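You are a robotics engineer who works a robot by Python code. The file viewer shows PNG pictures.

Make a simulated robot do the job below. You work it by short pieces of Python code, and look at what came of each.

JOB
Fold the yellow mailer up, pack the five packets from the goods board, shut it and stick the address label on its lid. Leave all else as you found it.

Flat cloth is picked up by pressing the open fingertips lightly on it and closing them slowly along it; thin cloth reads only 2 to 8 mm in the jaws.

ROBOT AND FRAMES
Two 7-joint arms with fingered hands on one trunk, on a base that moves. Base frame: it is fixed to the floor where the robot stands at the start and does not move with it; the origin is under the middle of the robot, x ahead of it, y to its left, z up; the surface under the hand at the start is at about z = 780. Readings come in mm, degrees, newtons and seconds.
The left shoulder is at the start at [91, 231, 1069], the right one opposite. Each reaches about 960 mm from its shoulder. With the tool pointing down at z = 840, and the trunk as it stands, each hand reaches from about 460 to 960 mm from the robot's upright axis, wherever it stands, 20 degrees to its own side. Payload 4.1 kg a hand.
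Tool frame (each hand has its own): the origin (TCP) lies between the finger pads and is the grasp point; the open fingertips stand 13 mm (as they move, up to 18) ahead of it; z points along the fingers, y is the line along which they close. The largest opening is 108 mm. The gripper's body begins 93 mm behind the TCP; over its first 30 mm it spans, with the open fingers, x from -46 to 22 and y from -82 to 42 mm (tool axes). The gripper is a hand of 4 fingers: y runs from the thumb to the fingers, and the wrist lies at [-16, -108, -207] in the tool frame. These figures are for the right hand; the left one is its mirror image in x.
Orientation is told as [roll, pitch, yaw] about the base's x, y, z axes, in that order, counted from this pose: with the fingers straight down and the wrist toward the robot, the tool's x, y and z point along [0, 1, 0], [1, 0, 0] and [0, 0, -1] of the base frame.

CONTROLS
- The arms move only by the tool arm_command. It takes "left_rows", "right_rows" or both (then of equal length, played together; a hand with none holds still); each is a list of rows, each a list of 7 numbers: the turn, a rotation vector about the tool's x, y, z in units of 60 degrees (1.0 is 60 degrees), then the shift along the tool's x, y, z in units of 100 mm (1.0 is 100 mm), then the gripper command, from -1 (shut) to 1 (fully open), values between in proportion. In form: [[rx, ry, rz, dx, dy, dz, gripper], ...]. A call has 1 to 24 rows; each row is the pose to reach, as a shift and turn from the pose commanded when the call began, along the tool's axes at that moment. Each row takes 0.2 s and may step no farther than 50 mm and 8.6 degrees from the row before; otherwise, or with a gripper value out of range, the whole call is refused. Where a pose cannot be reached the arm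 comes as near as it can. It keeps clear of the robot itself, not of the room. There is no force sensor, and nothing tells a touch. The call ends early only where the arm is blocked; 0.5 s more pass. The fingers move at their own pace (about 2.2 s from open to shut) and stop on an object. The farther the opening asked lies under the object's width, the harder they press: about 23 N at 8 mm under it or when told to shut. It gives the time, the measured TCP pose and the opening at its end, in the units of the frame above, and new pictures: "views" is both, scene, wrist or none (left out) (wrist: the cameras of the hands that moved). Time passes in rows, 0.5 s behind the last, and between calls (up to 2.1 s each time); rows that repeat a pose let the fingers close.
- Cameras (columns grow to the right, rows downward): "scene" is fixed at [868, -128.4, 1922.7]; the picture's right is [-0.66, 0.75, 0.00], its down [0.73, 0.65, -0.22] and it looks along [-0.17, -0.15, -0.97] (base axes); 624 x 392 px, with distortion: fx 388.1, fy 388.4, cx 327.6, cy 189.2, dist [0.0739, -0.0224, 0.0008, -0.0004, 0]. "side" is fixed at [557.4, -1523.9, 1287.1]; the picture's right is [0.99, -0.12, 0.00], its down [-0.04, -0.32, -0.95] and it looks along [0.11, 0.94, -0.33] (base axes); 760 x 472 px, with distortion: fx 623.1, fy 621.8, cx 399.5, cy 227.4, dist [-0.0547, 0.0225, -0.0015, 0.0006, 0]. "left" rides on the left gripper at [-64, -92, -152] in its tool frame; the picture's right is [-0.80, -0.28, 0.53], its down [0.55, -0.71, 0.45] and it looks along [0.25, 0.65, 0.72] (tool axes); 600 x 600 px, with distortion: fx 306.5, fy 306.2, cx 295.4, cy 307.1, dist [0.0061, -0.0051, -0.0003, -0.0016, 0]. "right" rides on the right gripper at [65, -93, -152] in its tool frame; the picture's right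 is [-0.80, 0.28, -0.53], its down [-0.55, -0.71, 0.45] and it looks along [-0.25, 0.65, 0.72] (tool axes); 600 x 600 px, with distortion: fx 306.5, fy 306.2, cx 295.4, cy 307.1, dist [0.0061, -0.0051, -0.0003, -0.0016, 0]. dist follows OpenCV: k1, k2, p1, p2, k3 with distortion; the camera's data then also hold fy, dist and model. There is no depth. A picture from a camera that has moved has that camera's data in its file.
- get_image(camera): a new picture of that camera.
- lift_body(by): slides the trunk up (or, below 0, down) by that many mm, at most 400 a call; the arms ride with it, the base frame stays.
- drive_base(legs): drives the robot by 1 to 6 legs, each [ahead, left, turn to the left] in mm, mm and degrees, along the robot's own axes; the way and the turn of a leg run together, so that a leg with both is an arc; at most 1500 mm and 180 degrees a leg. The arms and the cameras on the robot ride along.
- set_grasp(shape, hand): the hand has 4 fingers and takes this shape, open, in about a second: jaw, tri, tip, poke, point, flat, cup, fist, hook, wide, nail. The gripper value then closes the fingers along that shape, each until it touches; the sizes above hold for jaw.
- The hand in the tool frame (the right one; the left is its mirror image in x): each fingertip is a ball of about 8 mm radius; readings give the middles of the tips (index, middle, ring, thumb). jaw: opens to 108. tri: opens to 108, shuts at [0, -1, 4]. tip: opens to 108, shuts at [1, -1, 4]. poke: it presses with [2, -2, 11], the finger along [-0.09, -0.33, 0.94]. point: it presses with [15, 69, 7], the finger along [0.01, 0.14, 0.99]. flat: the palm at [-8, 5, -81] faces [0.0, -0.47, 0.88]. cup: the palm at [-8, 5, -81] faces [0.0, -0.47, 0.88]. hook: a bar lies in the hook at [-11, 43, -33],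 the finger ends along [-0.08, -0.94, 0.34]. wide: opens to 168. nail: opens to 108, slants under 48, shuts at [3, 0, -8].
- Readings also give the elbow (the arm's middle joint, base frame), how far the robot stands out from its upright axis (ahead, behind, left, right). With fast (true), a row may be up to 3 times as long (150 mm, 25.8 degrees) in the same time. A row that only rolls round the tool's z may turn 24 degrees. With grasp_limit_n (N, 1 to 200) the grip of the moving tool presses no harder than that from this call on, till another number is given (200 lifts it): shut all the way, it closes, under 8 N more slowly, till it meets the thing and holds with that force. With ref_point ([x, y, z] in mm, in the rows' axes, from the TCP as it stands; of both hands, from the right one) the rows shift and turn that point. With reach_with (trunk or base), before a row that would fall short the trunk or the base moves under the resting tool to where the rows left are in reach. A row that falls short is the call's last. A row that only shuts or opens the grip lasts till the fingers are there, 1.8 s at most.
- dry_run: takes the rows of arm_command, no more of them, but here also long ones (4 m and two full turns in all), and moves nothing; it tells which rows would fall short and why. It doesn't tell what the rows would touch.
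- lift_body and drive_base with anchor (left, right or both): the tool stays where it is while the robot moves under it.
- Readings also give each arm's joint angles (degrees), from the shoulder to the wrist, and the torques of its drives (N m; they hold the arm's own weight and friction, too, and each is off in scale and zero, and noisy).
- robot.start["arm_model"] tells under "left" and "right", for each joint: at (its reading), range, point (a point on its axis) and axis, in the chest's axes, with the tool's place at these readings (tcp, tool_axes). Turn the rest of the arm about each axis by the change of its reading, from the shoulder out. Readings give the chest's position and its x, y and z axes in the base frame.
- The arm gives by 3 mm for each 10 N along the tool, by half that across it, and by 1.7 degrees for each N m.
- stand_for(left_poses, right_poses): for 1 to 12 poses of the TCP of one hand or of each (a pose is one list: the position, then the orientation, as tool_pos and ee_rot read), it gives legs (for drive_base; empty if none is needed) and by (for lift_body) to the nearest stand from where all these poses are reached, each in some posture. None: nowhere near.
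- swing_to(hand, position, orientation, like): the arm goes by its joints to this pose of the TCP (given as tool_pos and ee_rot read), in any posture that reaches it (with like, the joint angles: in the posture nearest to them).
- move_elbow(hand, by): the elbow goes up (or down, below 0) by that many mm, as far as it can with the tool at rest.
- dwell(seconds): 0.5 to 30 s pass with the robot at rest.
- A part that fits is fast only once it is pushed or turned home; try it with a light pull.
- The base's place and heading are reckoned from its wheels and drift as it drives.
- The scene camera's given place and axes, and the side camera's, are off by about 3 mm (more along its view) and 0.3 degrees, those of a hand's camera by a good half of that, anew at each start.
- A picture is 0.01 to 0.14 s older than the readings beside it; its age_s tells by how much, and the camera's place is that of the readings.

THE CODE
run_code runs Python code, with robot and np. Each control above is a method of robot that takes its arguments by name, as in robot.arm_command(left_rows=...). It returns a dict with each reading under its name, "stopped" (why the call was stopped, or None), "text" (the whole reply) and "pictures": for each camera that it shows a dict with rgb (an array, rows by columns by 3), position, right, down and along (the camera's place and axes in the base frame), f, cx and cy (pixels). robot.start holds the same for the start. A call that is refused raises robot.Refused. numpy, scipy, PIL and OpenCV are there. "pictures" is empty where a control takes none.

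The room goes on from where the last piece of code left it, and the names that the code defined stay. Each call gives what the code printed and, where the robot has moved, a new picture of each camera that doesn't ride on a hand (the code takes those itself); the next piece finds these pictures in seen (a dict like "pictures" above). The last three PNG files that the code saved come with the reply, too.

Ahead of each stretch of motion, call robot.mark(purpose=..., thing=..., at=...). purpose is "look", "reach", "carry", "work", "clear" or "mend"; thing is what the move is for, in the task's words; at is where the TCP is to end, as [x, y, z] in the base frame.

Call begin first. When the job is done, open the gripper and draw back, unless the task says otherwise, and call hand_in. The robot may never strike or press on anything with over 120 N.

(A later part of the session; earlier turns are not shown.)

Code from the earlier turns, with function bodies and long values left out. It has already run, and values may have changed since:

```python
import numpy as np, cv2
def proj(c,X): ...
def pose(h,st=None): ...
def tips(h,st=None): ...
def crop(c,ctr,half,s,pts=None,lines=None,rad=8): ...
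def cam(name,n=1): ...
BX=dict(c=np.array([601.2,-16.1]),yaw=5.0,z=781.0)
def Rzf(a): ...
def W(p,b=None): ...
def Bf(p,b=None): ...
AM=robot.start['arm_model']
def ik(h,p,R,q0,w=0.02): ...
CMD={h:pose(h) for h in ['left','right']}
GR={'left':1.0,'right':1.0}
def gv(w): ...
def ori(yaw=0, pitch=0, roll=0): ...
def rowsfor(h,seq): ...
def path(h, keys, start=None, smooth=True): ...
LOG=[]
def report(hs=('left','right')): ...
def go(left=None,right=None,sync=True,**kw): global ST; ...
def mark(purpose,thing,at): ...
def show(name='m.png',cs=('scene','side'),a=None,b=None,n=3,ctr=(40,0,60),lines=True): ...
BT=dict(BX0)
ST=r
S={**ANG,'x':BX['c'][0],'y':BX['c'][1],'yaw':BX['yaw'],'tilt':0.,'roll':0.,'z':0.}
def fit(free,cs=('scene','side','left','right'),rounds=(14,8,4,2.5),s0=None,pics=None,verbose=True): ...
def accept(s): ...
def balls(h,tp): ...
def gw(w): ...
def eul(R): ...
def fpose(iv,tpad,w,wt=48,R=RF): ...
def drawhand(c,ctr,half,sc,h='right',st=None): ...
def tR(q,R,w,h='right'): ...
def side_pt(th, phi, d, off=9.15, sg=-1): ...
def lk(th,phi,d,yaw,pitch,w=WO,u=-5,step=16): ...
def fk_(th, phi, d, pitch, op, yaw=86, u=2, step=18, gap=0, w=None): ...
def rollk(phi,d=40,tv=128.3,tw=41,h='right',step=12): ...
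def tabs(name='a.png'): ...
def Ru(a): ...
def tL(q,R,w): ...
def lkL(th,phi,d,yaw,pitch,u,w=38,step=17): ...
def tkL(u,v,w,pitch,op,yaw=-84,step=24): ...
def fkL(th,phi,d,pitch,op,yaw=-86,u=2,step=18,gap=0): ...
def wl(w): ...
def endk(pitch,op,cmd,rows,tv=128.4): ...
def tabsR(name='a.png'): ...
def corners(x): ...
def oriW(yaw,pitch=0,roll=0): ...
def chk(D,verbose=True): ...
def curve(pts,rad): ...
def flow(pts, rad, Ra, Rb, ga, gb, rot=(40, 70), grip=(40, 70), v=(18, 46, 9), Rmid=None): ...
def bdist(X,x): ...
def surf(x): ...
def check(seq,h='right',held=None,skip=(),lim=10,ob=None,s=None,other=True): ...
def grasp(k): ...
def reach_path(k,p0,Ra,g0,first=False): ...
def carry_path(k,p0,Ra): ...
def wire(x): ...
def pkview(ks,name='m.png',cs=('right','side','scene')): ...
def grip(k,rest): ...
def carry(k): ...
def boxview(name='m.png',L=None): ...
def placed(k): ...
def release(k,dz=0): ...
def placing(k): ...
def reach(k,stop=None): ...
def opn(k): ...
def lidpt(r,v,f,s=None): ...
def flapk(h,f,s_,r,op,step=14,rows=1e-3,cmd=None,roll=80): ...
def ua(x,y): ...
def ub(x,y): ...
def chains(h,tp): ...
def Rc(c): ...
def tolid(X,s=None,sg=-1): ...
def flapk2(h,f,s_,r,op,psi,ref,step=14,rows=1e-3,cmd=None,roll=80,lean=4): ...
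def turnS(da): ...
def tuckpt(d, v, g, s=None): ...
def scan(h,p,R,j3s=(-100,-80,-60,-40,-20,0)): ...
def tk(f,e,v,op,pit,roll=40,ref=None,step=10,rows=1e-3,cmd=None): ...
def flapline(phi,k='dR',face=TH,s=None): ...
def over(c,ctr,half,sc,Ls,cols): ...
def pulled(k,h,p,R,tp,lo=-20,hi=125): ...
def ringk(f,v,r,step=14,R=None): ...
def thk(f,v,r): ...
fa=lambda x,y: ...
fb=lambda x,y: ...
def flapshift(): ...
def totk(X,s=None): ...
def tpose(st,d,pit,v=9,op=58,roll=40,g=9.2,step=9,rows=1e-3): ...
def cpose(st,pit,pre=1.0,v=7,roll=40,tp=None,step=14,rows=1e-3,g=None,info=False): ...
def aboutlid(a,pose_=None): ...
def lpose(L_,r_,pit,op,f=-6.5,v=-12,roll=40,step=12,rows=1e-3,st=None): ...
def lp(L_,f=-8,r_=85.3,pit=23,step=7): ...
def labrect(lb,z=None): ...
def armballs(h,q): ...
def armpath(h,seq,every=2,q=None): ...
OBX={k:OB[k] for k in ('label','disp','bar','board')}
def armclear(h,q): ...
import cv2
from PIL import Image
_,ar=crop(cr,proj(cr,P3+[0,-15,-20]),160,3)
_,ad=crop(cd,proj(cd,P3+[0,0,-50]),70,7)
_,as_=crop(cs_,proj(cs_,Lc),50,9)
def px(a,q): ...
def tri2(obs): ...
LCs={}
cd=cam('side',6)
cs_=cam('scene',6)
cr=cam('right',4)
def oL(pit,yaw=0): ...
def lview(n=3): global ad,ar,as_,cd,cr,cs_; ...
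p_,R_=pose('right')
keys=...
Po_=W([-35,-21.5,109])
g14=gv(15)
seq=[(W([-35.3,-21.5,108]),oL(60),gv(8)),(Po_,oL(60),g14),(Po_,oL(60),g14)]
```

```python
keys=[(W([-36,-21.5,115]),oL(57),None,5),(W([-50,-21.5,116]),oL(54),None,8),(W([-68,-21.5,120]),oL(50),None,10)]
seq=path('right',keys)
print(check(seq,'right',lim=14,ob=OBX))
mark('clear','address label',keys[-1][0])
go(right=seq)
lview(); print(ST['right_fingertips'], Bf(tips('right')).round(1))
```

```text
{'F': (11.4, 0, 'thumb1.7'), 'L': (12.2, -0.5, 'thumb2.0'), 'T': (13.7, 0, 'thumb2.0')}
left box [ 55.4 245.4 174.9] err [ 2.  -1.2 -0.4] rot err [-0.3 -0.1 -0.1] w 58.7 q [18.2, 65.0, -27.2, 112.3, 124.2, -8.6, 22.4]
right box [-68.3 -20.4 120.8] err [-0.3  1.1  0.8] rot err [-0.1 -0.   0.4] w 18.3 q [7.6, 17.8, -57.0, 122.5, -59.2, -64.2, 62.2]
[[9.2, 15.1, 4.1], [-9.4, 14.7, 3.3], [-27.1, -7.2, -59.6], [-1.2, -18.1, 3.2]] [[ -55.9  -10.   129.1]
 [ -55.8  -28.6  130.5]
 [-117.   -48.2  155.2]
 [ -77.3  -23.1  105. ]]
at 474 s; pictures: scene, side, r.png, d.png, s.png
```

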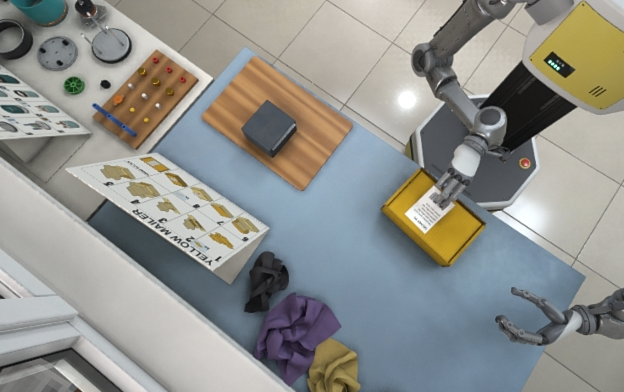

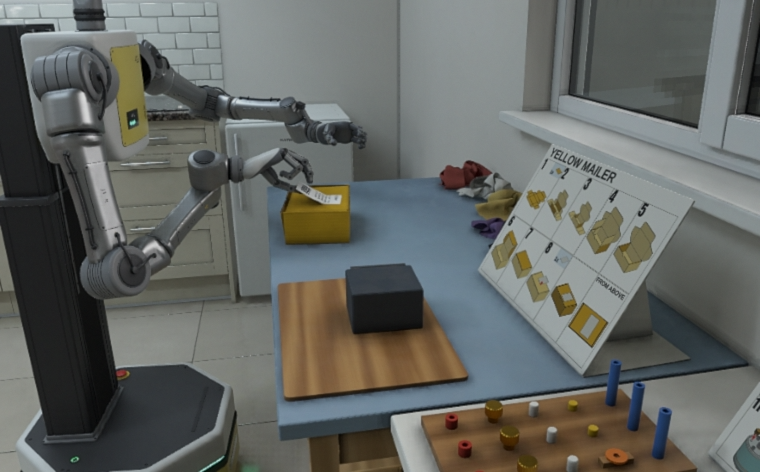

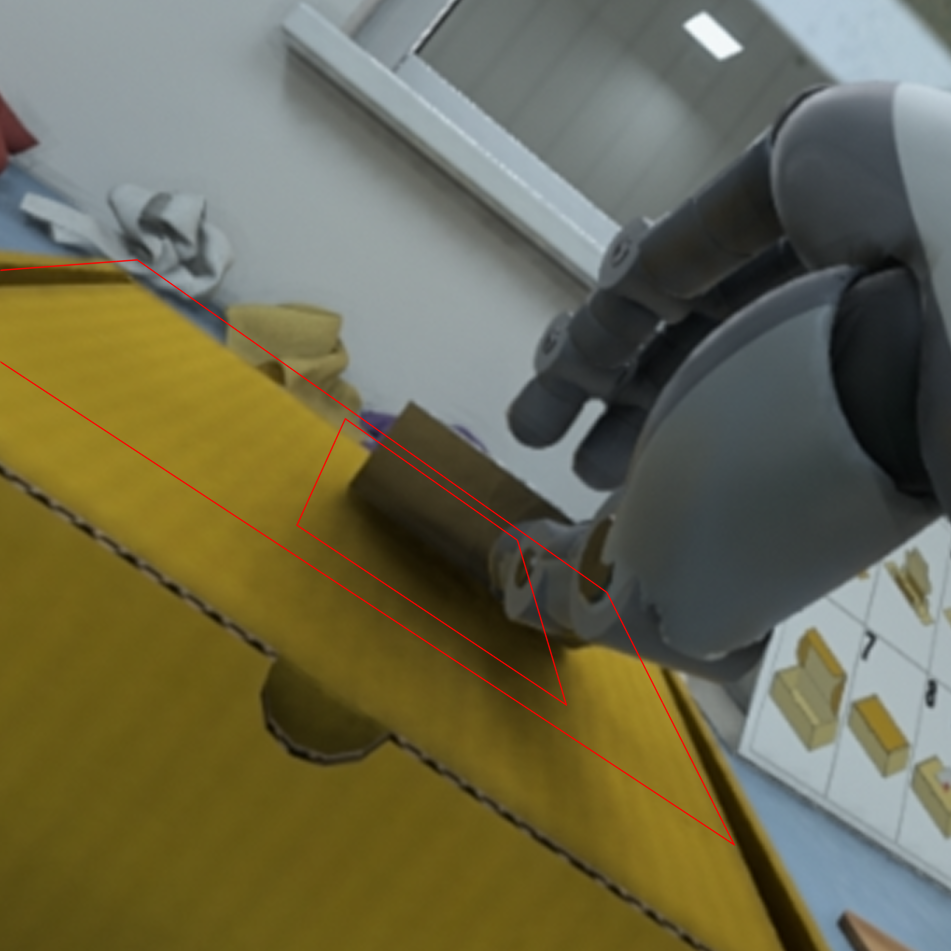

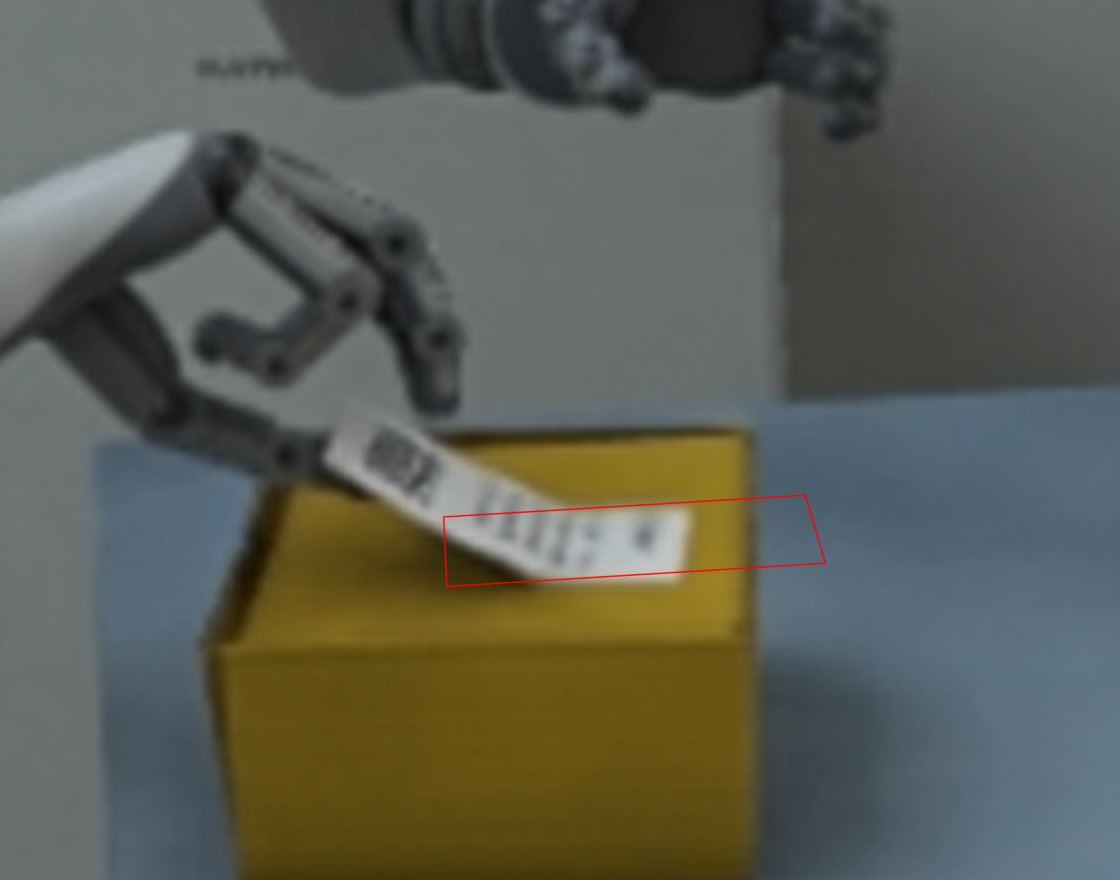

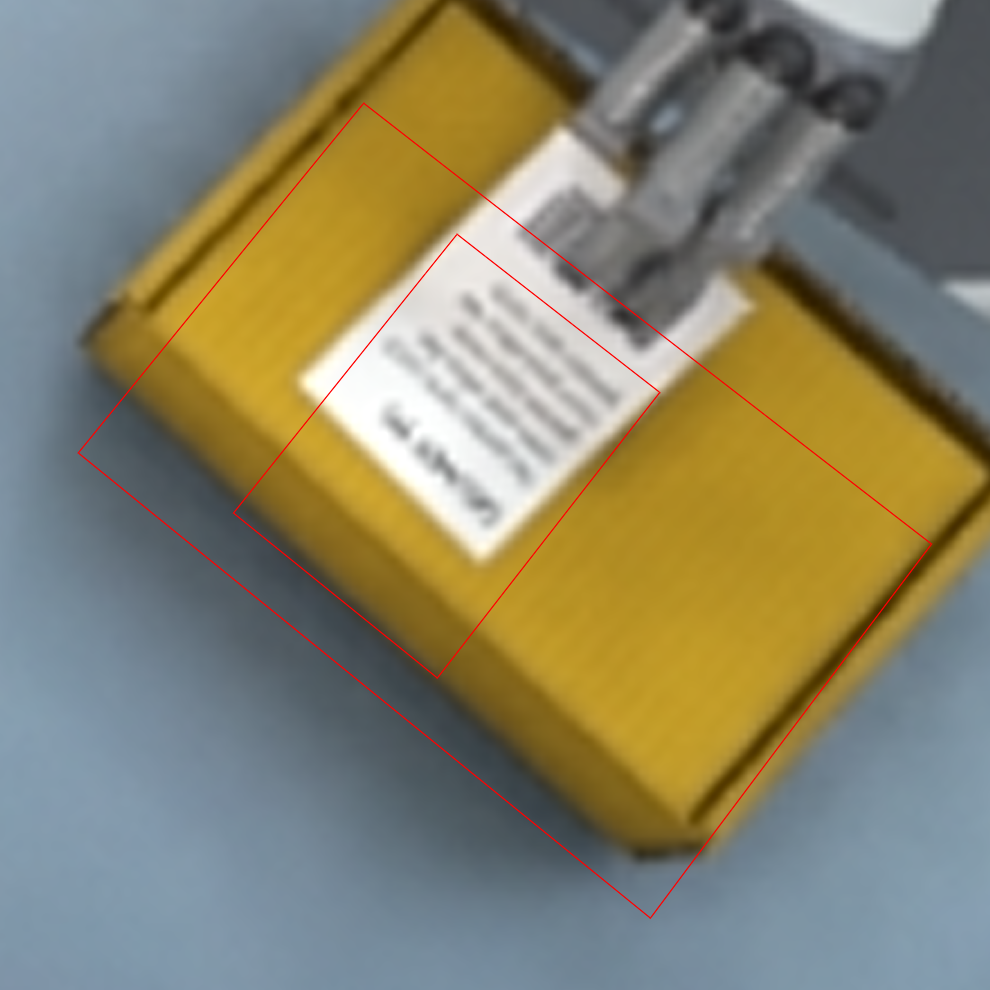

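```python
print(BT)
p_,R_=pose('left'); print(np.round(Rzf(-BX['yaw'])@R_,2), ST['left_fingertips'])
cs_=cam('scene',5); cd=cam('side',5); cl=cam('left',3); cr=cam('right',3)
im,as_=crop(cs_,proj(cs_,W([-35,0,60])),62,8); Image.fromarray(im.astype(np.uint8)).save('s.png')
Image.fromarray(cv2.resize(cl['rgb'].astype(np.uint8),None,fx=1.6,fy=1.6,interpolation=cv2.INTER_CUBIC)).save('l.png')
Image.fromarray(cv2.resize(cr['rgb'].astype(np.uint8),None,fx=1.6,fy=1.6,interpolation=cv2.INTER_CUBIC)).save('r.png')
```

```text
{'c': array([601.2, -16.1]), 'yaw': 5.0, 'z': 781.0}
[[ 0.07  0.99  0.12]
 [ 0.14  0.11 -0.98]
 [-0.99  0.09 -0.13]] [[-9.3, 36.6, 3.3], [9.8, 36.8, 5.3], [28.0, 37.3, 0.0], [4.2, -37.2, 2.9]]
at 474 s; pictures: s.png, l.png, r.png
```

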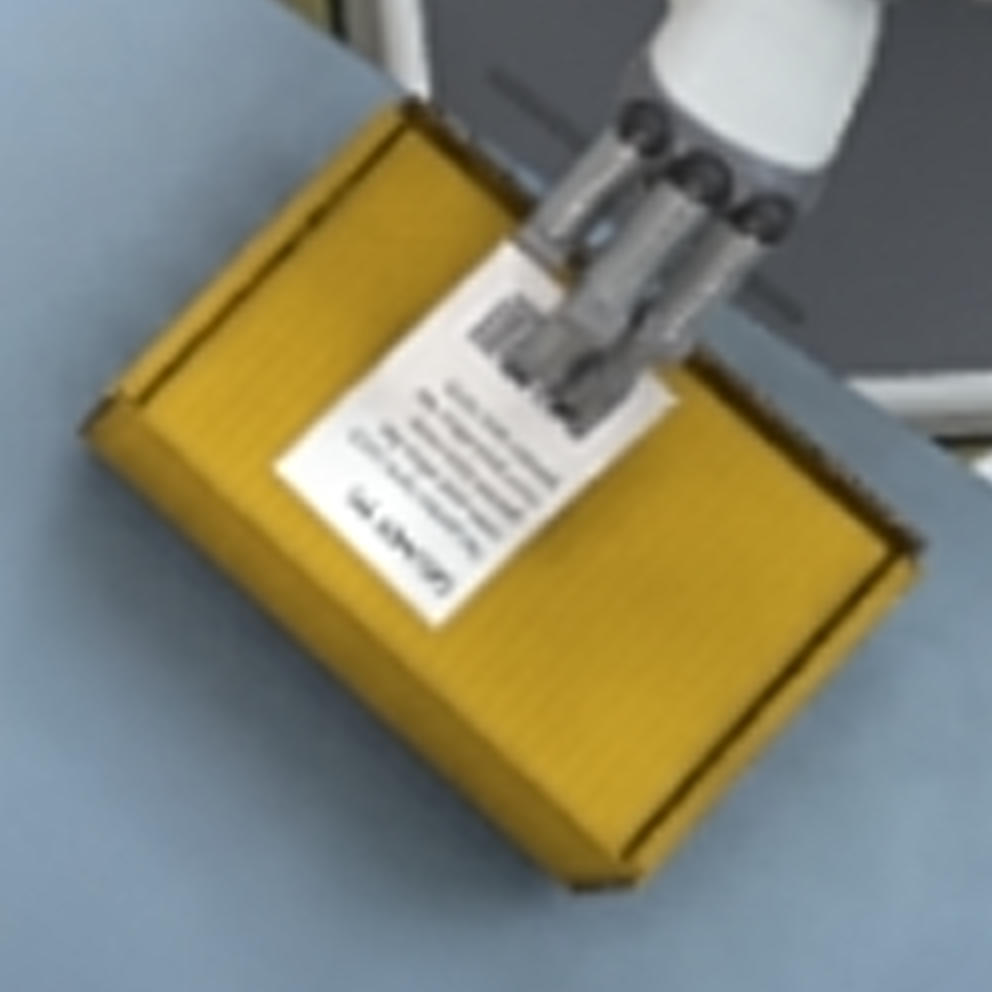

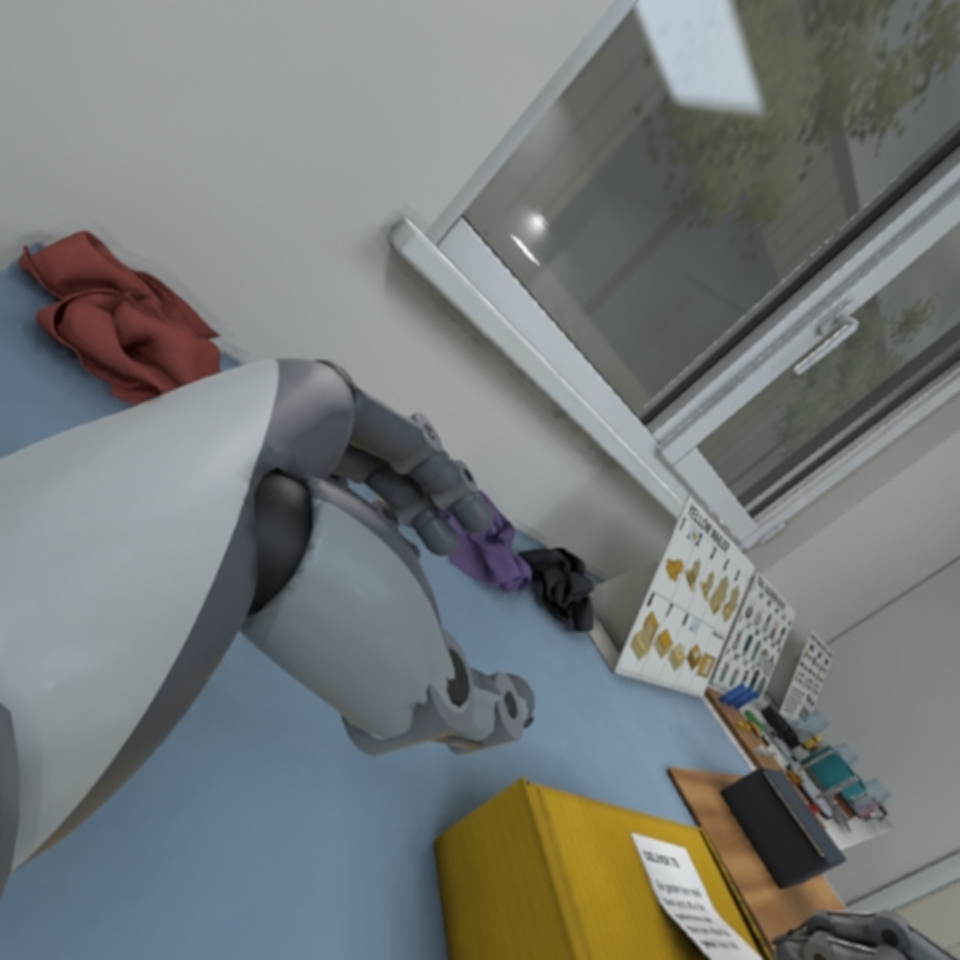

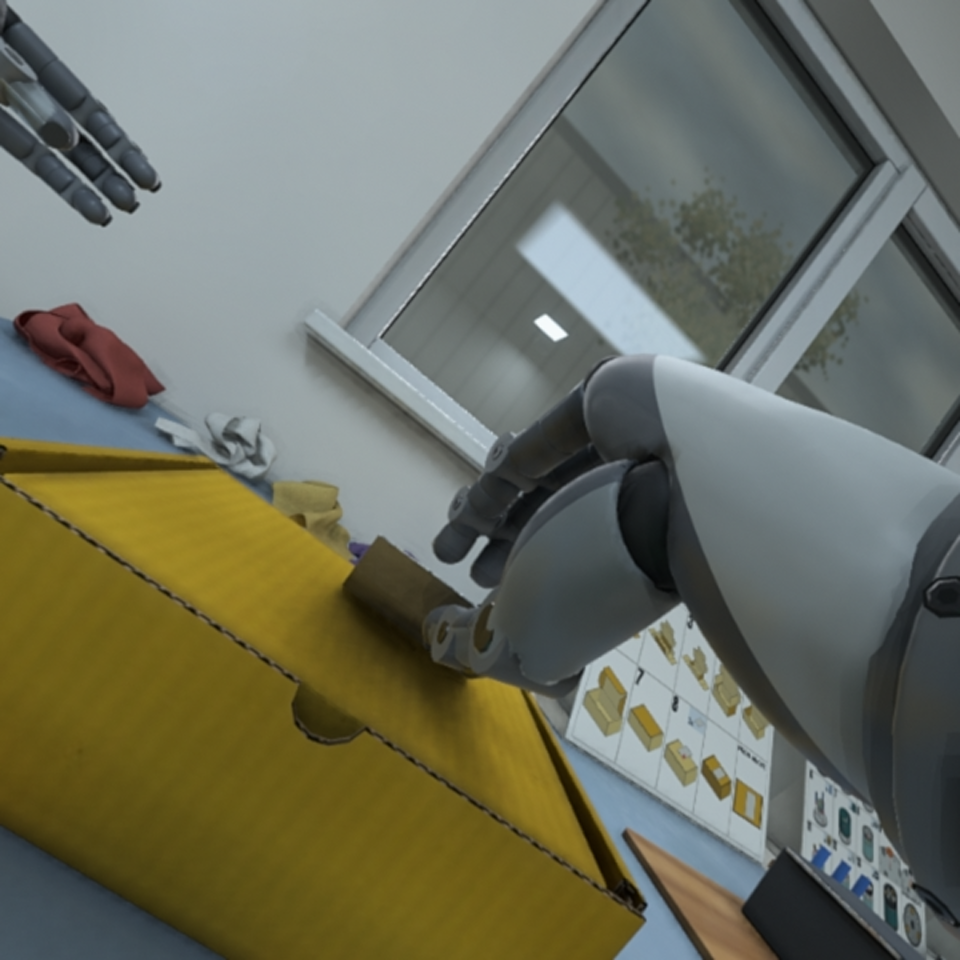

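```python
S_old=dict(S); BX_old=dict(BX)
s1=fit(['x','y','yaw'],s0={**S,'x':S['x']-36,'yaw':S['yaw']-5.5},pics=[cs_,cd,cl,cr],rounds=(10,6,4,2.5))
accept(s1)
for u,v in ((-75,119),(-75,-119)): print('front corner to table edge',(Bf(W([u,v,0]),BT)[0]+186).round(0))
# label corners
for n,obs in (('far+',[(cs_,px(as_,(436,631))),(cl,np.array([633,834])/1.6-0.19)]),('far-',[(cs_,px(as_,(272,466))),(cl,np.array([686,848])/1.6-0.19)]),('near+',[(cs_,px(as_,(681,397))),(cr,np.array([381,536])/1.6-0.19)])):
    X,e=tri2(obs); print(n,Bf(X).round(1),e)
print(Bf(tips('right')).round(1)); report()
show('m.png',cs=('scene','side','left','right'),ctr=(0,0,60))
```

```text
x=542.2(0.1) y=-19.8(0.2) yaw=-3.2(0.1) n [266, 352, 87, 115] res 0.60
front corner to table edge 70.0
front corner to table edge 36.0
far+ [56.2 16.2 81.9] [1.0, 1.0]
far- [ 53.7 -60.9  81.5] [0.0, 0.0]
near+ [-49.1  18.1 119.4] [1.0, 1.0]
[[-19.   -7.  129.1]
 [-17.4 -25.5 130.5]
 [-76.9 -49.8 155.2]
 [-39.3 -21.7 105. ]]
left box [ 72.  256.4 174.9] err [ 2.1 -1.  -0.4] rot err [-0.3 -0.1 -0.1] w 58.7 q [18.2, 65.0, -27.2, 112.3, 124.2, -8.6, 22.4]
right box [-30.5 -18.3 120.8] err [-0.3  1.   0.8] rot err [-0.1 -0.   0.4] w 18.3 q [7.6, 17.8, -57.0, 122.5, -59.2, -64.2, 62.2]
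at 474 s; pictures: m.png
```

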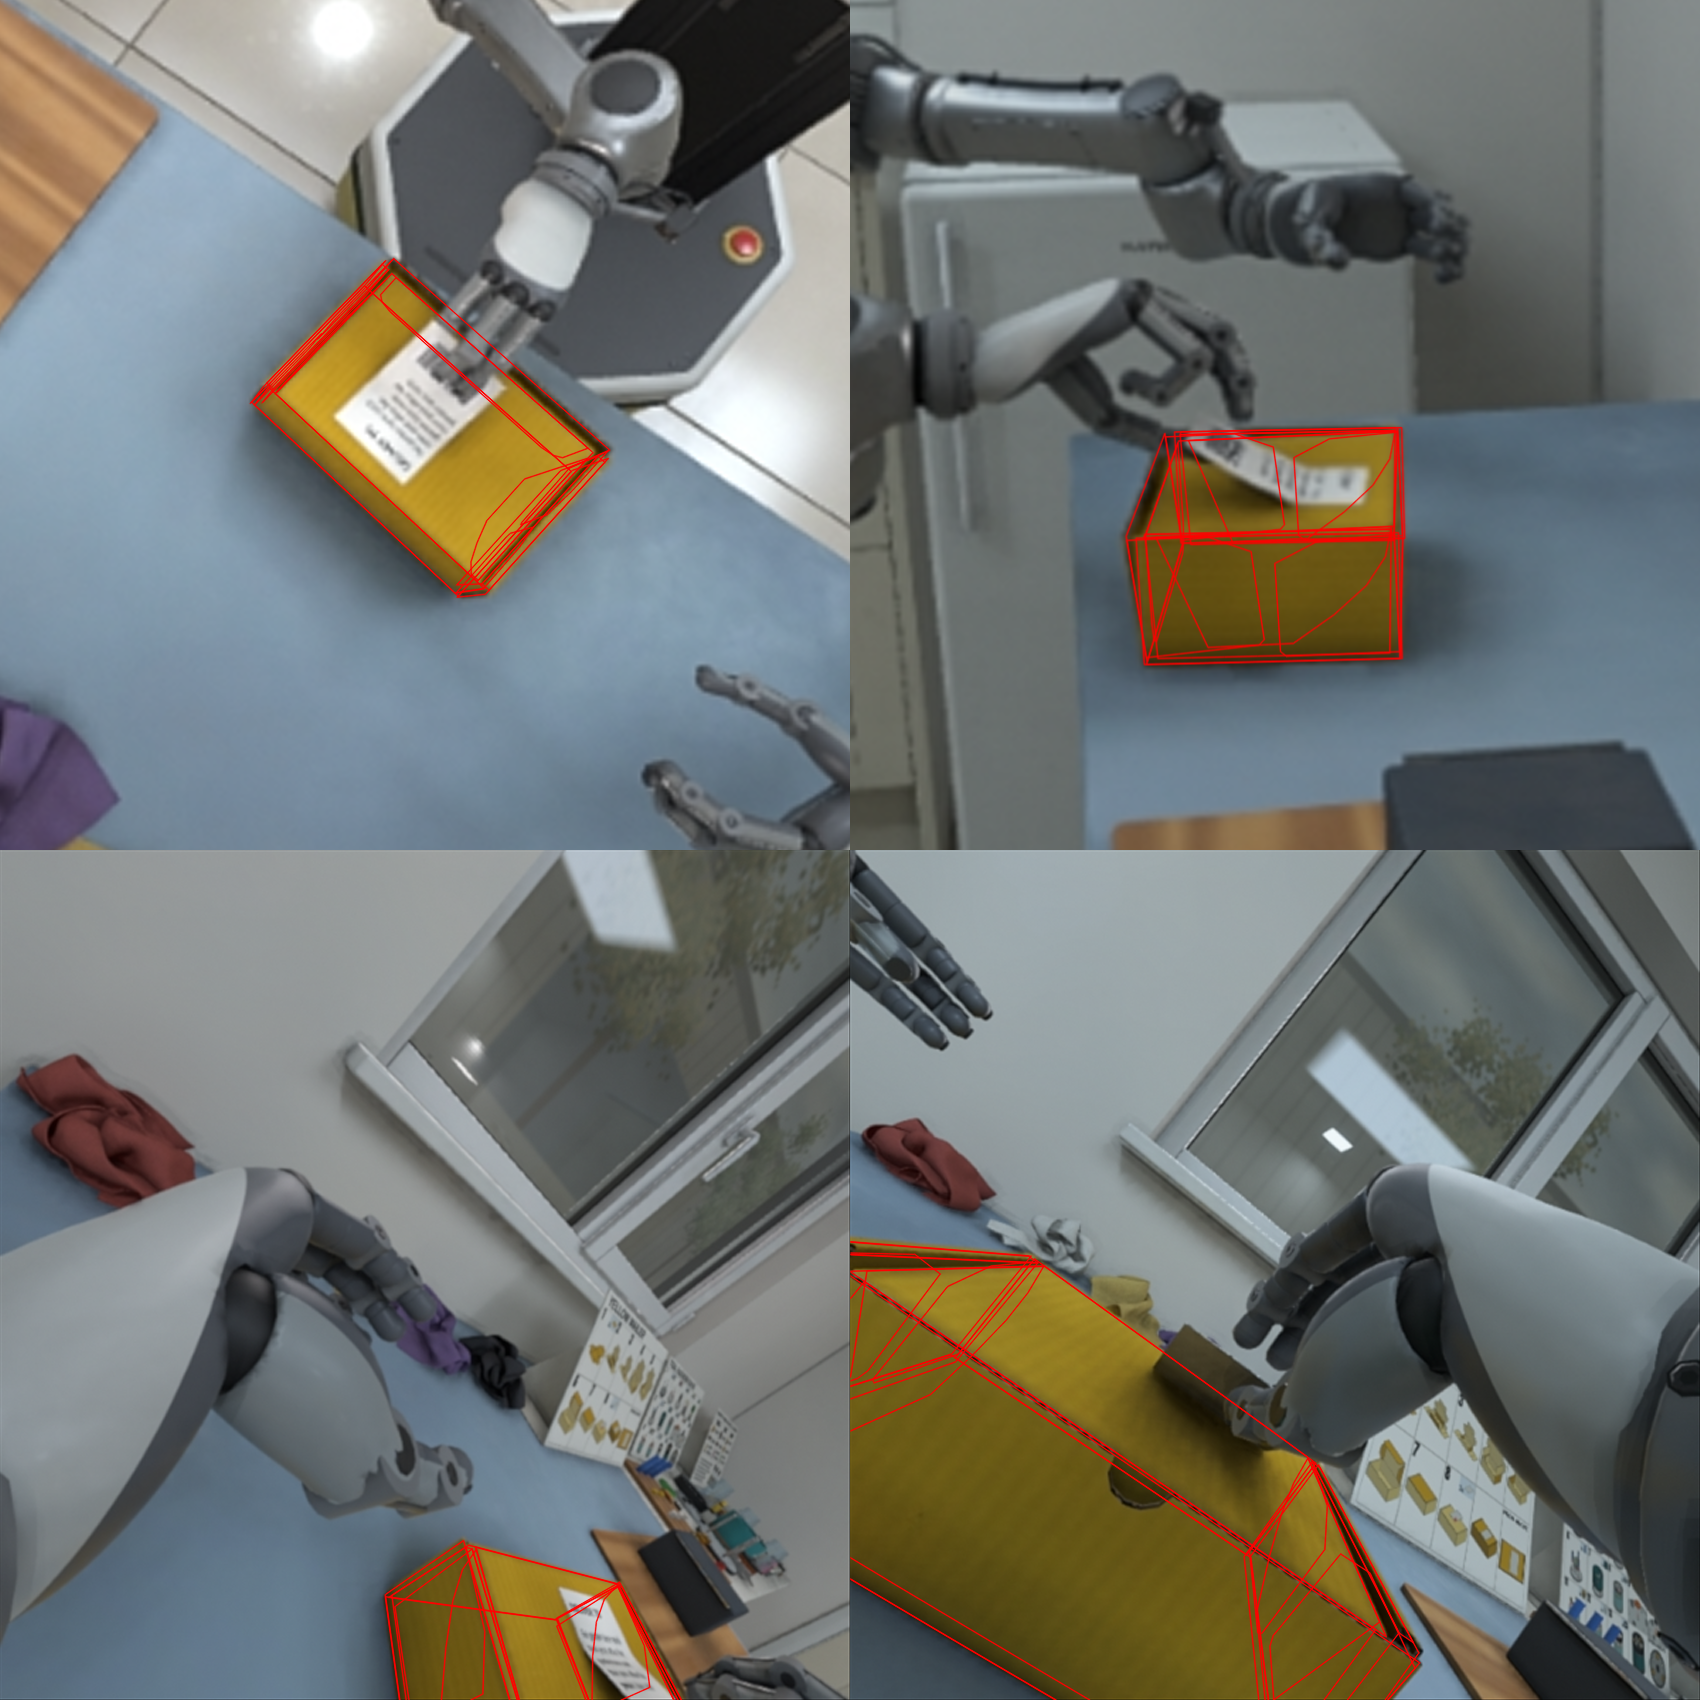

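```python
print(AM['left']['range'])
ql=np.array(ST['left_joint angles'],float); pl,Rl=CMD['left']
for yaw,pit,rol in ((5,0,-60),(5,0,-45),(5,0,-30),(-10,0,-30),(-25,5,-25),(-25,10,-10),(-45,15,-10),(-45,15,0),(-70,20,0),(-90,25,0)):
    R=ori(yaw,pit,rol); P=W([36,-15,100])
    seq=flow([pl,W([55,60,175]),P],60,Rl,R,-1,-1,rot=(5,50))
    q=ql.copy(); mx=0; em=0
    for p,Rr_,g in seq:
        q2,e=ik('left',p,Rr_,q); mx=max(mx,np.abs(q2-q).max()); em=max(em,e); q=q2
    print(yaw,pit,rol,len(seq),q.round(0),'step %.0f err %.1f'%(mx,em),armclear('left',q),check(seq[-3:],'left',lim=60,ob=OBX).get('right'))
```

```text
[[-66.0, 170.0], [-23.0, 147.0], [-147.0, 147.0], [2.0, 144.0], [-164.0, 164.0], [-115.0, 115.0], [-172.0, 172.0]]
5 0 -60 10 [ 103.   32. -131.  119.  156.   54.   33.] step 17 err 0.0 wrist [463.0, 147.0, 970.0] table 118(41) box 38 board 443 (8.8, 2, 'thumb1.5')
5 0 -45 10 [ 120.   12. -147.  119.  164.   54.   48.] step 24 err 5.2 wrist [470.0, 123.0, 1014.0] table 148(41) box 68 board 439 (2.5, 2, 'thumb1.2')
5 0 -30 11 [ 125.   12. -147.  115.  164.   38.   44.] step 24 err 28.1 wrist [496.0, 105.0, 1050.0] table 172(41) box 92 board 436 (-7.1, 2, 'thumb1.0')
-10 0 -30 11 [ 125.   13. -146.  115.  163.   36.   34.] step 22 err 0.0 wrist [499.0, 102.0, 1052.0] table 174(41) box 94 board 432 (5.8, 2, 'thumb1.0')
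-25 5 -25 12 [ 121.   20. -141.  114.  158.   32.   17.] step 19 err 0.0 wrist [513.0, 109.0, 1052.0] table 176(41) box 96 board 433 (11.5, 2, 'thumb1.2')
-25 10 -10 13 [ 128.    9. -147.  115.  164.   39.   14.] step 19 err 17.0 wrist [493.0, 89.0, 1061.0] table 184(41) box 104 board 426 (-2.2, 2, 'thumb1.0')
-45 15 -10 14 [ 119.   24. -138.  116.  156.   35.  -10.] step 14 err 0.0 wrist [506.0, 112.0, 1047.0] table 177(41) box 97 board 431 (16.0, 2, 'thumb1.3')
-45 15 0 15 [ 125.   13. -143.  117.  163.   43.  -12.] step 14 err 0.0 wrist [484.0, 92.0, 1053.0] table 182(41) box 102 board 423 (7.9, 2, 'thumb0.7')
-70 20 0 16 [ 52.  43. -63. 115.  60. -37.   6.] step 5 err 0.0 wrist [543.0, 133.0, 1038.0] table 174(41) box 94 board 436 (27.9, 2, 'palm0.5')
-90 25 0 17 [ 47.  35. -44. 103.  95. -54. -39.] step 7 err 0.0 wrist [604.0, 148.0, 1023.0] table 143(47) box 85 board 436 (23.3, 2, 'index0.8')
at 474 s; pictures: none, as the robot has not moved
```

```python
for yaw,pit in ((-90,2),(-80,2),(-100,2)):
    R=ori(yaw,pit); P=W([36,-22,101])
    seq=flow([pl,W([50,60,190]),W([38,-22,150]),P],45,Rl,R,GR['left'],gw(30),rot=(3,60),grip=(10,80),v=(14,40,7))
    q=ql.copy(); mx=0; em=0
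    for p,Rr_,g in seq:
        q2,e=ik('left',p,Rr_,q); mx=max(mx,np.abs(q2-q).max()); em=max(em,e); q=q2
    print(yaw,pit,len(seq),q.round(0),'step %.0f err %.1f'%(mx,em),armclear('left',q),check(seq,'left',lim=45,ob=OBX))
R=ori(-90,2); seq=flow([pl,W([50,60,190]),W([38,-22,150]),P],45,Rl,R,GR['left'],gw(30),rot=(3,60),grip=(10,80),v=(14,40,7))
armpath('left',seq,2)
print(robot.dry_run(left_rows=rowsfor('left',seq[:24]))['text'][:600])
```

```text
-90 2 19 [ 63.  35. -61. 103.  85. -61. -20.] step 6 err 0.0 wrist [600.0, 70.0, 1085.0] table 200(41) box 120 board 405 {'right': (31.5, 15, 'index2.8'), 'B': (15.7, 18, 'ring3.0'), 'L': (10.2, 18, 'middle3.0')}
-80 2 18 [ 65.  38. -66. 108.  76. -54.  -4.] step 4 err 0.0 wrist [579.0, 73.0, 1085.0] table 200(41) box 120 board 407 {'right': (31.5, 17, 'thumb0.8'), 'B': (14.9, 17, 'ring3.0'), 'L': (10.1, 17, 'middle3.0')}
-100 2 20 [ 62.  32. -56.  99.  91. -68. -33.] step 7 err 0.0 wrist [619.0, 65.0, 1085.0] table 200(41) box 120 board 400 {'right': (26.5, 16, 'index2.5'), 'B': (17.4, 19, 'ring3.0'), 'L': (10.2, 19, 'thumb3.0')}
0 [624.0, 217.0, 958.0] [20, 64, -28, 112, 122, -12, 20] e0 wrist [500.0, 416.0, 966.0] table 142(1) box 234 board 698
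2 [618.0, 183.0, 960.0] [24, 60, -27, 110, 119, -23, 11] e0 wrist [529.0, 398.0, 986.0] table 160(41) box 218 board 676
4 [613.0, 149.0, 963.0] [31, 58, -30, 109, 116, -32, 4] e0 wrist [557.0, 371.0, 1013.0] table 180(41) box 202 board 649
6 [608.0, 115.0, 965.0] [38, 56, -34, 108, 112, -39, -1] e0 wrist [581.0, 334.0, 1044.0] table 197(47) box 187 board 619
8 [602.0, 81.0, 968.0] [45, 53, -38, 108, 108, -46, -5] e0 wrist [600.0, 288.0, 1078.0] table 206(47) box 178 board 586
10 [597.0, 47.0, 967.0] [53, 50, -43, 107, 103, -52, -9] e0 wrist [612.0, 233.0, 1108.0] table 221(47) box 176 board 550
12 [591.0, 15.0, 959.0] [59, 45, -49, 107, 98, -58, -13] e0 wrist [615.0, 173.0, 1129.0] table 238(47) box 177 board 509
14 [585.0, -16.0, 944.0] [65, 40, -55, 106, 92, -63, -18] e0 wrist [609.0, 110.0, 1140.0] table 252(47) box 177 board 465
16 [579.0, -41.0, 908.0] [65, 36, -59, 104, 87, -62, -19] e0 wrist [601.0, 73.0, 1112.0] table 226(41) box 146 board 421
18 [577.0, -44.0, 882.0] [63, 35, -61, 103, 85, -61, -20] e0 wrist [600.0, 70.0, 1085.0] table 200(41) box 120 board 405
every row is in reach
left fingertips at the last pose, as now bent (base frame): [[567.0, -79.0, 879.0], [586.0, -81.0, 878.0], [604.0, -81.0, 883.0], [584.0, -6.0, 877.0]]
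at 474 s; pictures: scene, side
```

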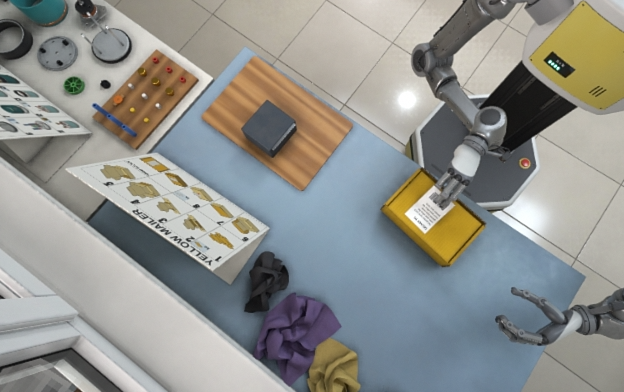

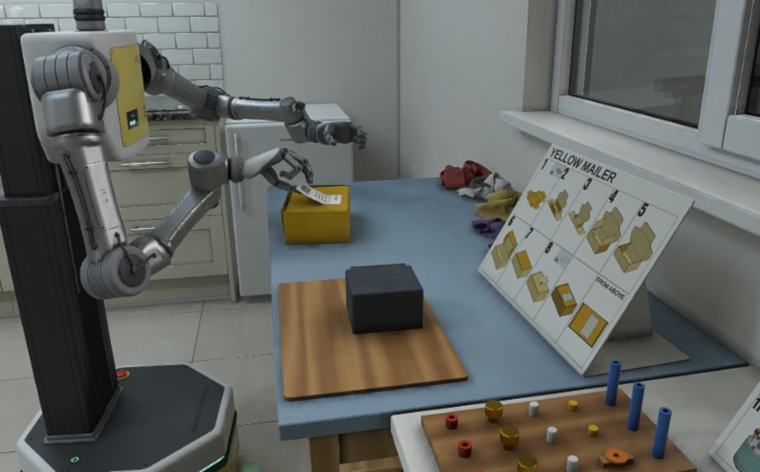

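```python
RP=ori(-88,2); P=W([35,-22,100])
seq=flow([pl,W([50,60,190]),W([37,-22,150]),P],45,Rl,RP,GR['left'],gw(30),rot=(3,60),grip=(10,80),v=(14,40,7))
mark('reach','address label',W([35,-22,91]))
go(left=seq)
print(ST['left_fingertips'],Bf(tips('left')).round(1))
def lview(n=3,hs=('left','right')):
    global cr,cd,cs_,cl,ar,ad,as_,al
    cr=cam('right',n); cd=cam('side',n); cs_=cam('scene',n); cl=cam('left',n)
    tg=np.array([W([u,v,80.2+u/50]) for u,v in ((56,16.2),(54,-61),(-60,-58),(-58,19),(56,16.2))])
    ld=np.array([W([u,v,79.0+u/50]) for u,v in ((73,107),(73,-107),(-72,-107),(-72,107),(73,107))])
    a,ar=crop(cr,proj(cr,W([0,-21,100])),170,2.5,lines=[ld]); b,al=crop(cl,proj(cl,W([-5,-21,90])),170,2.5,lines=[tg])
    Image.fromarray(np.hstack([a,b]).astype(np.uint8)).save('r.png')
    im,ad=crop(cd,proj(cd,W([-20,-21,110])),(70,55),8,lines=[ld]); Image.fromarray(im.astype(np.uint8)).save('d.png')
    im,as_=crop(cs_,proj(cs_,W([0,0,80])),55,9,lines=[tg,ld]); Image.fromarray(im.astype(np.uint8)).save('s.png')
lview()
```

```text
left box [ 36.5 -22.   99.6] err [ 1.5 -0.  -0.4] rot err [-0.2  0.  -0. ] w 32.6 q [62.2, 35.6, -60.2, 105.4, 82.5, -60.2, -16.6]
right box [-30.  -19.5 120.7] err [ 0.1 -0.1  0.7] rot err [-0.2  0.1  0.1] w 16.4 q [7.7, 17.6, -57.0, 122.8, -59.1, -64.5, 61.8]
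[[-9.3, 22.5, 4.0], [10.3, 23.2, 3.1], [26.2, 23.0, -0.2], [0.9, -24.3, 3.0]] [[ 27.9 -45.   96.5]
 [ 47.5 -44.9  97.4]
 [ 63.4 -44.1 100.7]
 [ 36.5   2.2  95.7]]
at 479 s; pictures: scene, side, r.png, d.png, s.png
```

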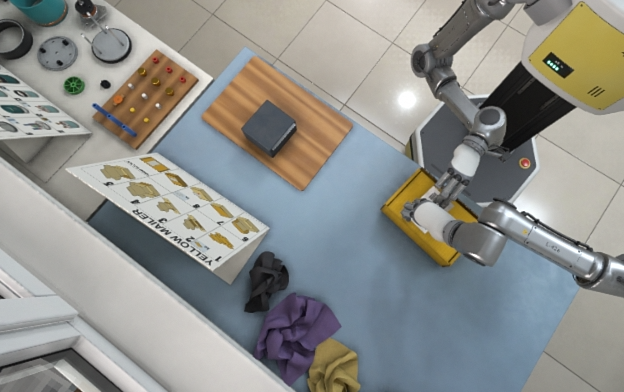

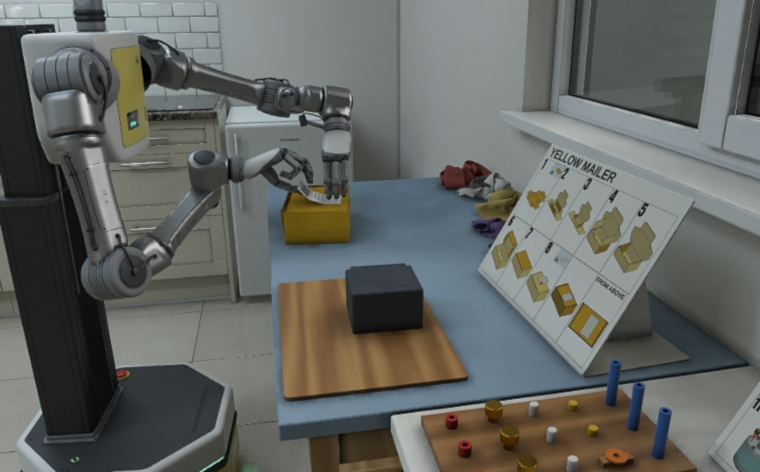

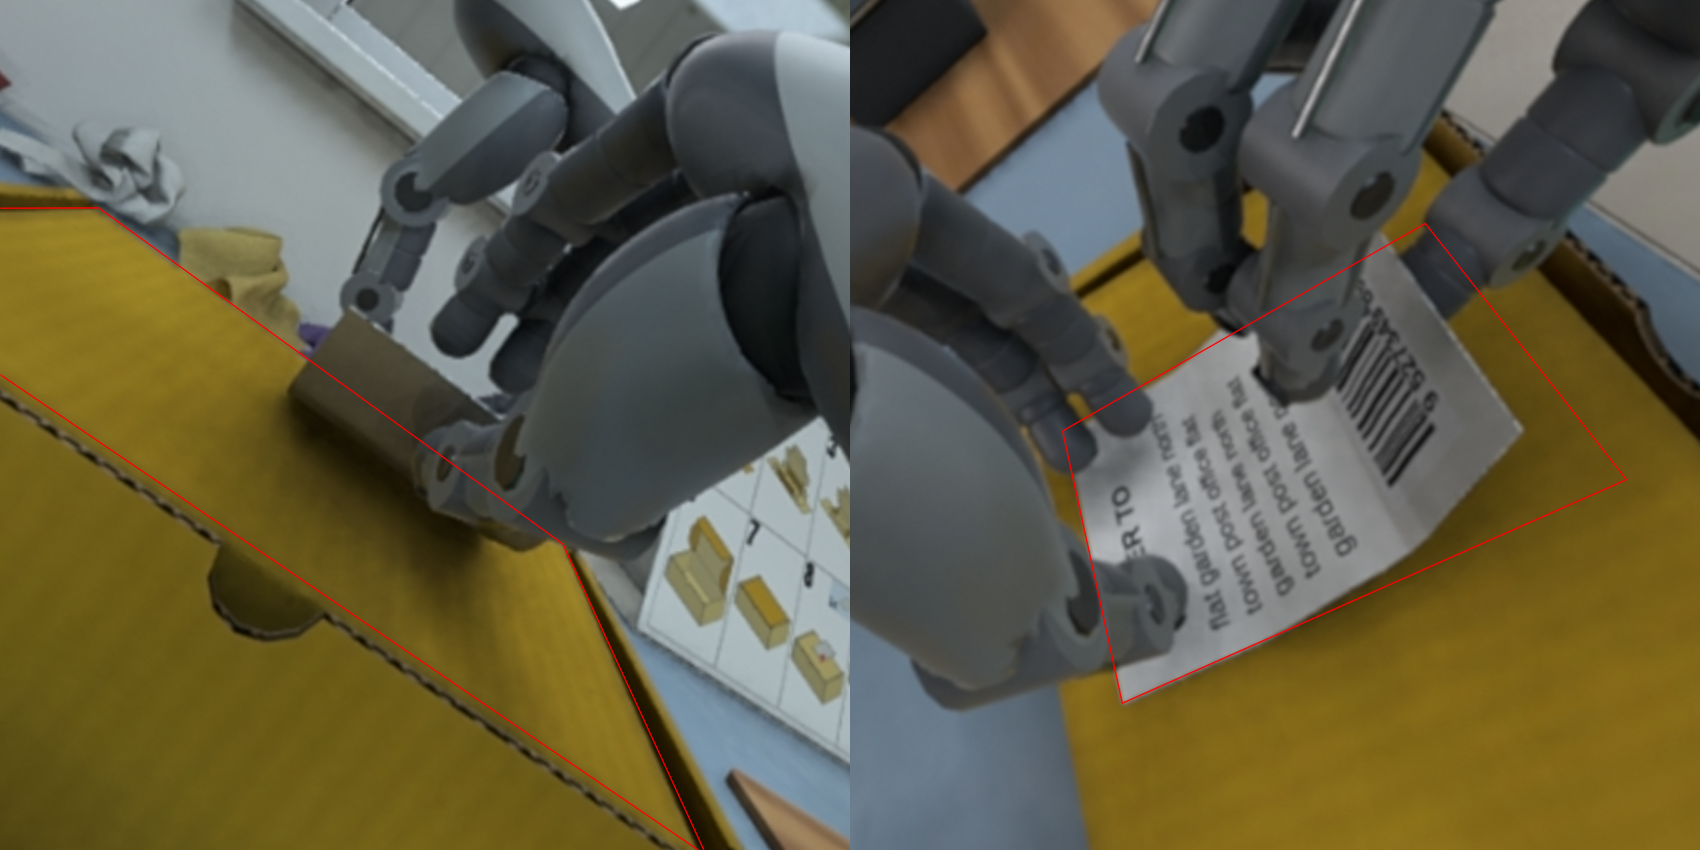

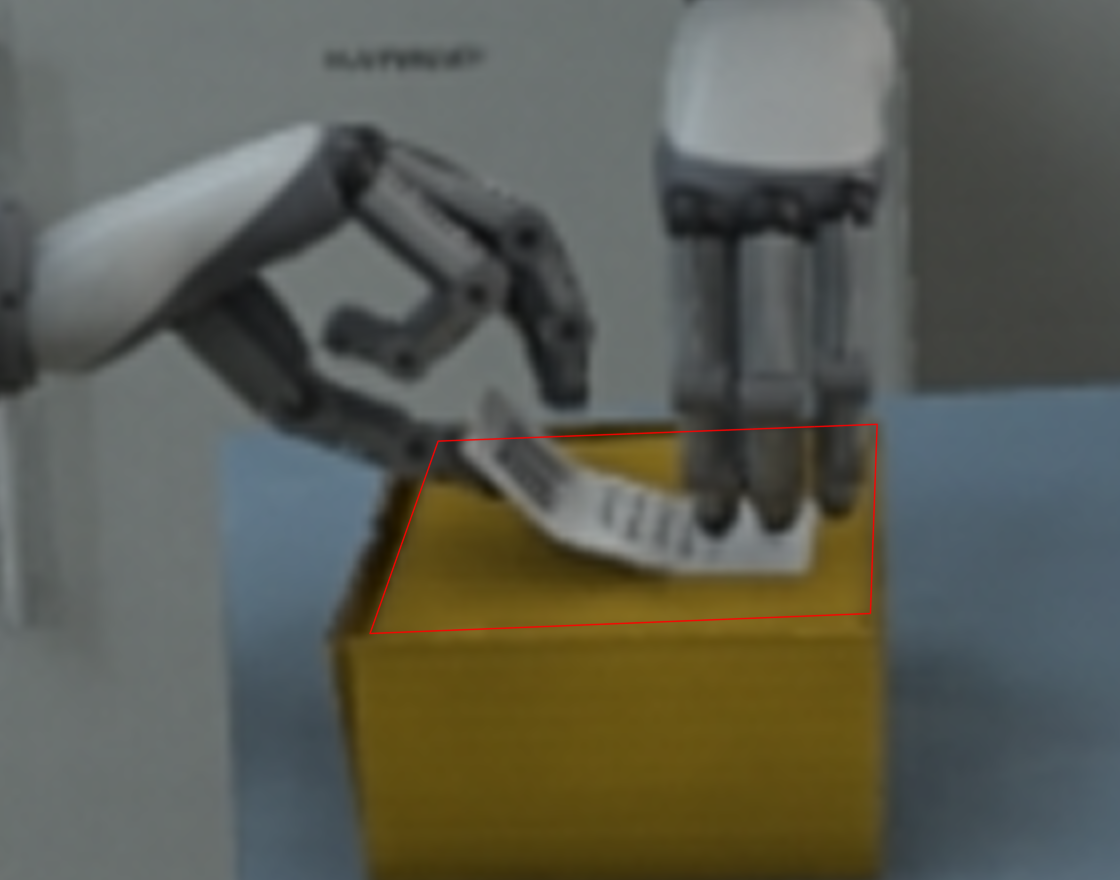

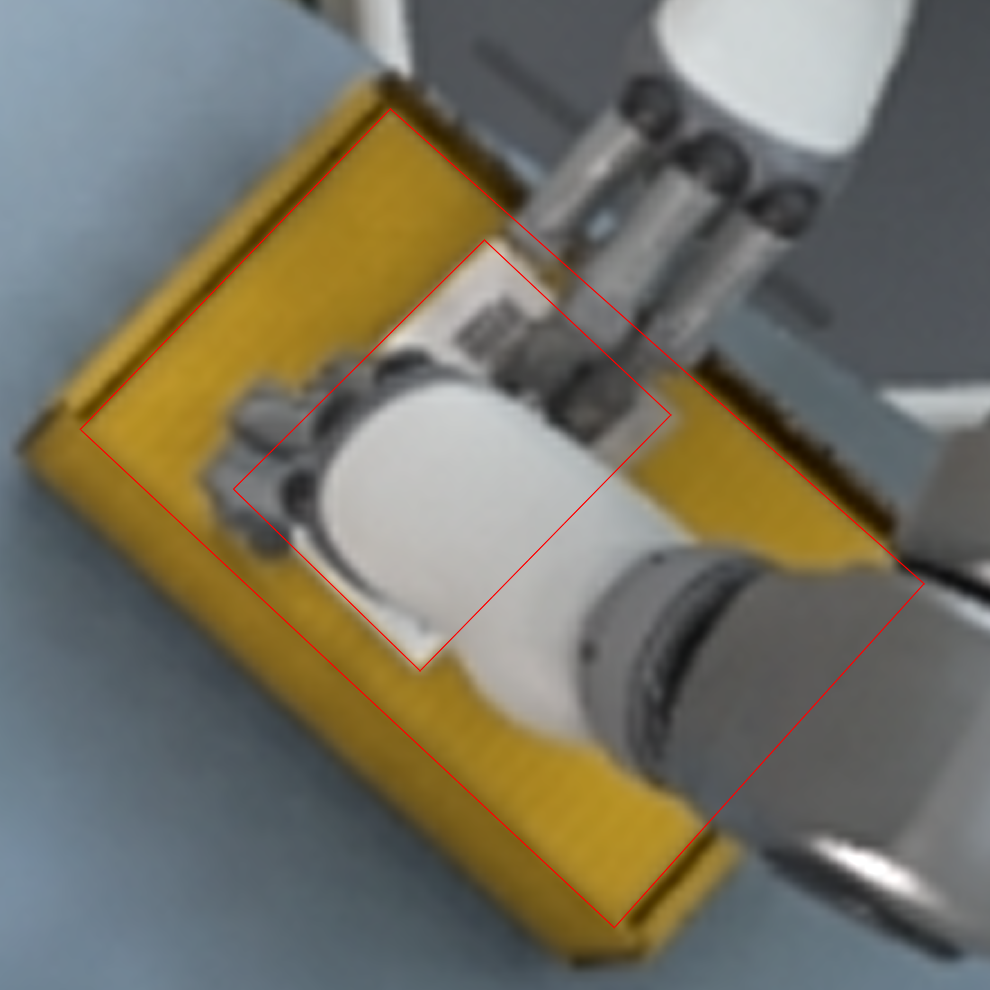

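```python
P=W([34,-22,89])
seq=path('left',[(P,RP,None,4)])
mark('work','address label',P)
go(left=seq)
print(ST['left_fingertips'],Bf(tips('left')).round(1)); print([ (k,ST[k]) for k in ST if 'torque' in k and 'left' in k], [LOG[-2][k] for k in ST if 'torque' in k and 'left' in k])
lview()
```

```text
left box [ 35.5 -21.2  92. ] err [1.5 0.8 3. ] rot err [-0.2 -0.1 -0. ] w 32.4 q [61.7, 35.4, -60.5, 105.1, 82.0, -59.8, -16.9]
right box [-30.5 -19.6 121.1] err [-0.4 -0.3  1.1] rot err [-0.2  0.1  0.1] w 16.4 q [7.7, 17.6, -57.0, 122.7, -59.1, -64.5, 61.9]
[[-9.3, 22.5, 4.0], [10.3, 23.2, 3.1], [26.2, 23.0, -0.2], [0.9, -24.3, 3.0]] [[ 27.  -44.1  88.9]
 [ 46.6 -44.1  89.8]
 [ 62.5 -43.2  93.1]
 [ 35.6   3.   88.1]]
[('left_joint torques', [18.25, 3.45, 5.17, 0.36, -0.04, -0.18, -0.63])] [[22.6, 4.73, 9.19, 1.3, -0.25, 0.3, -0.53]]
at 480 s; pictures: scene, side, r.png, d.png, s.png
```

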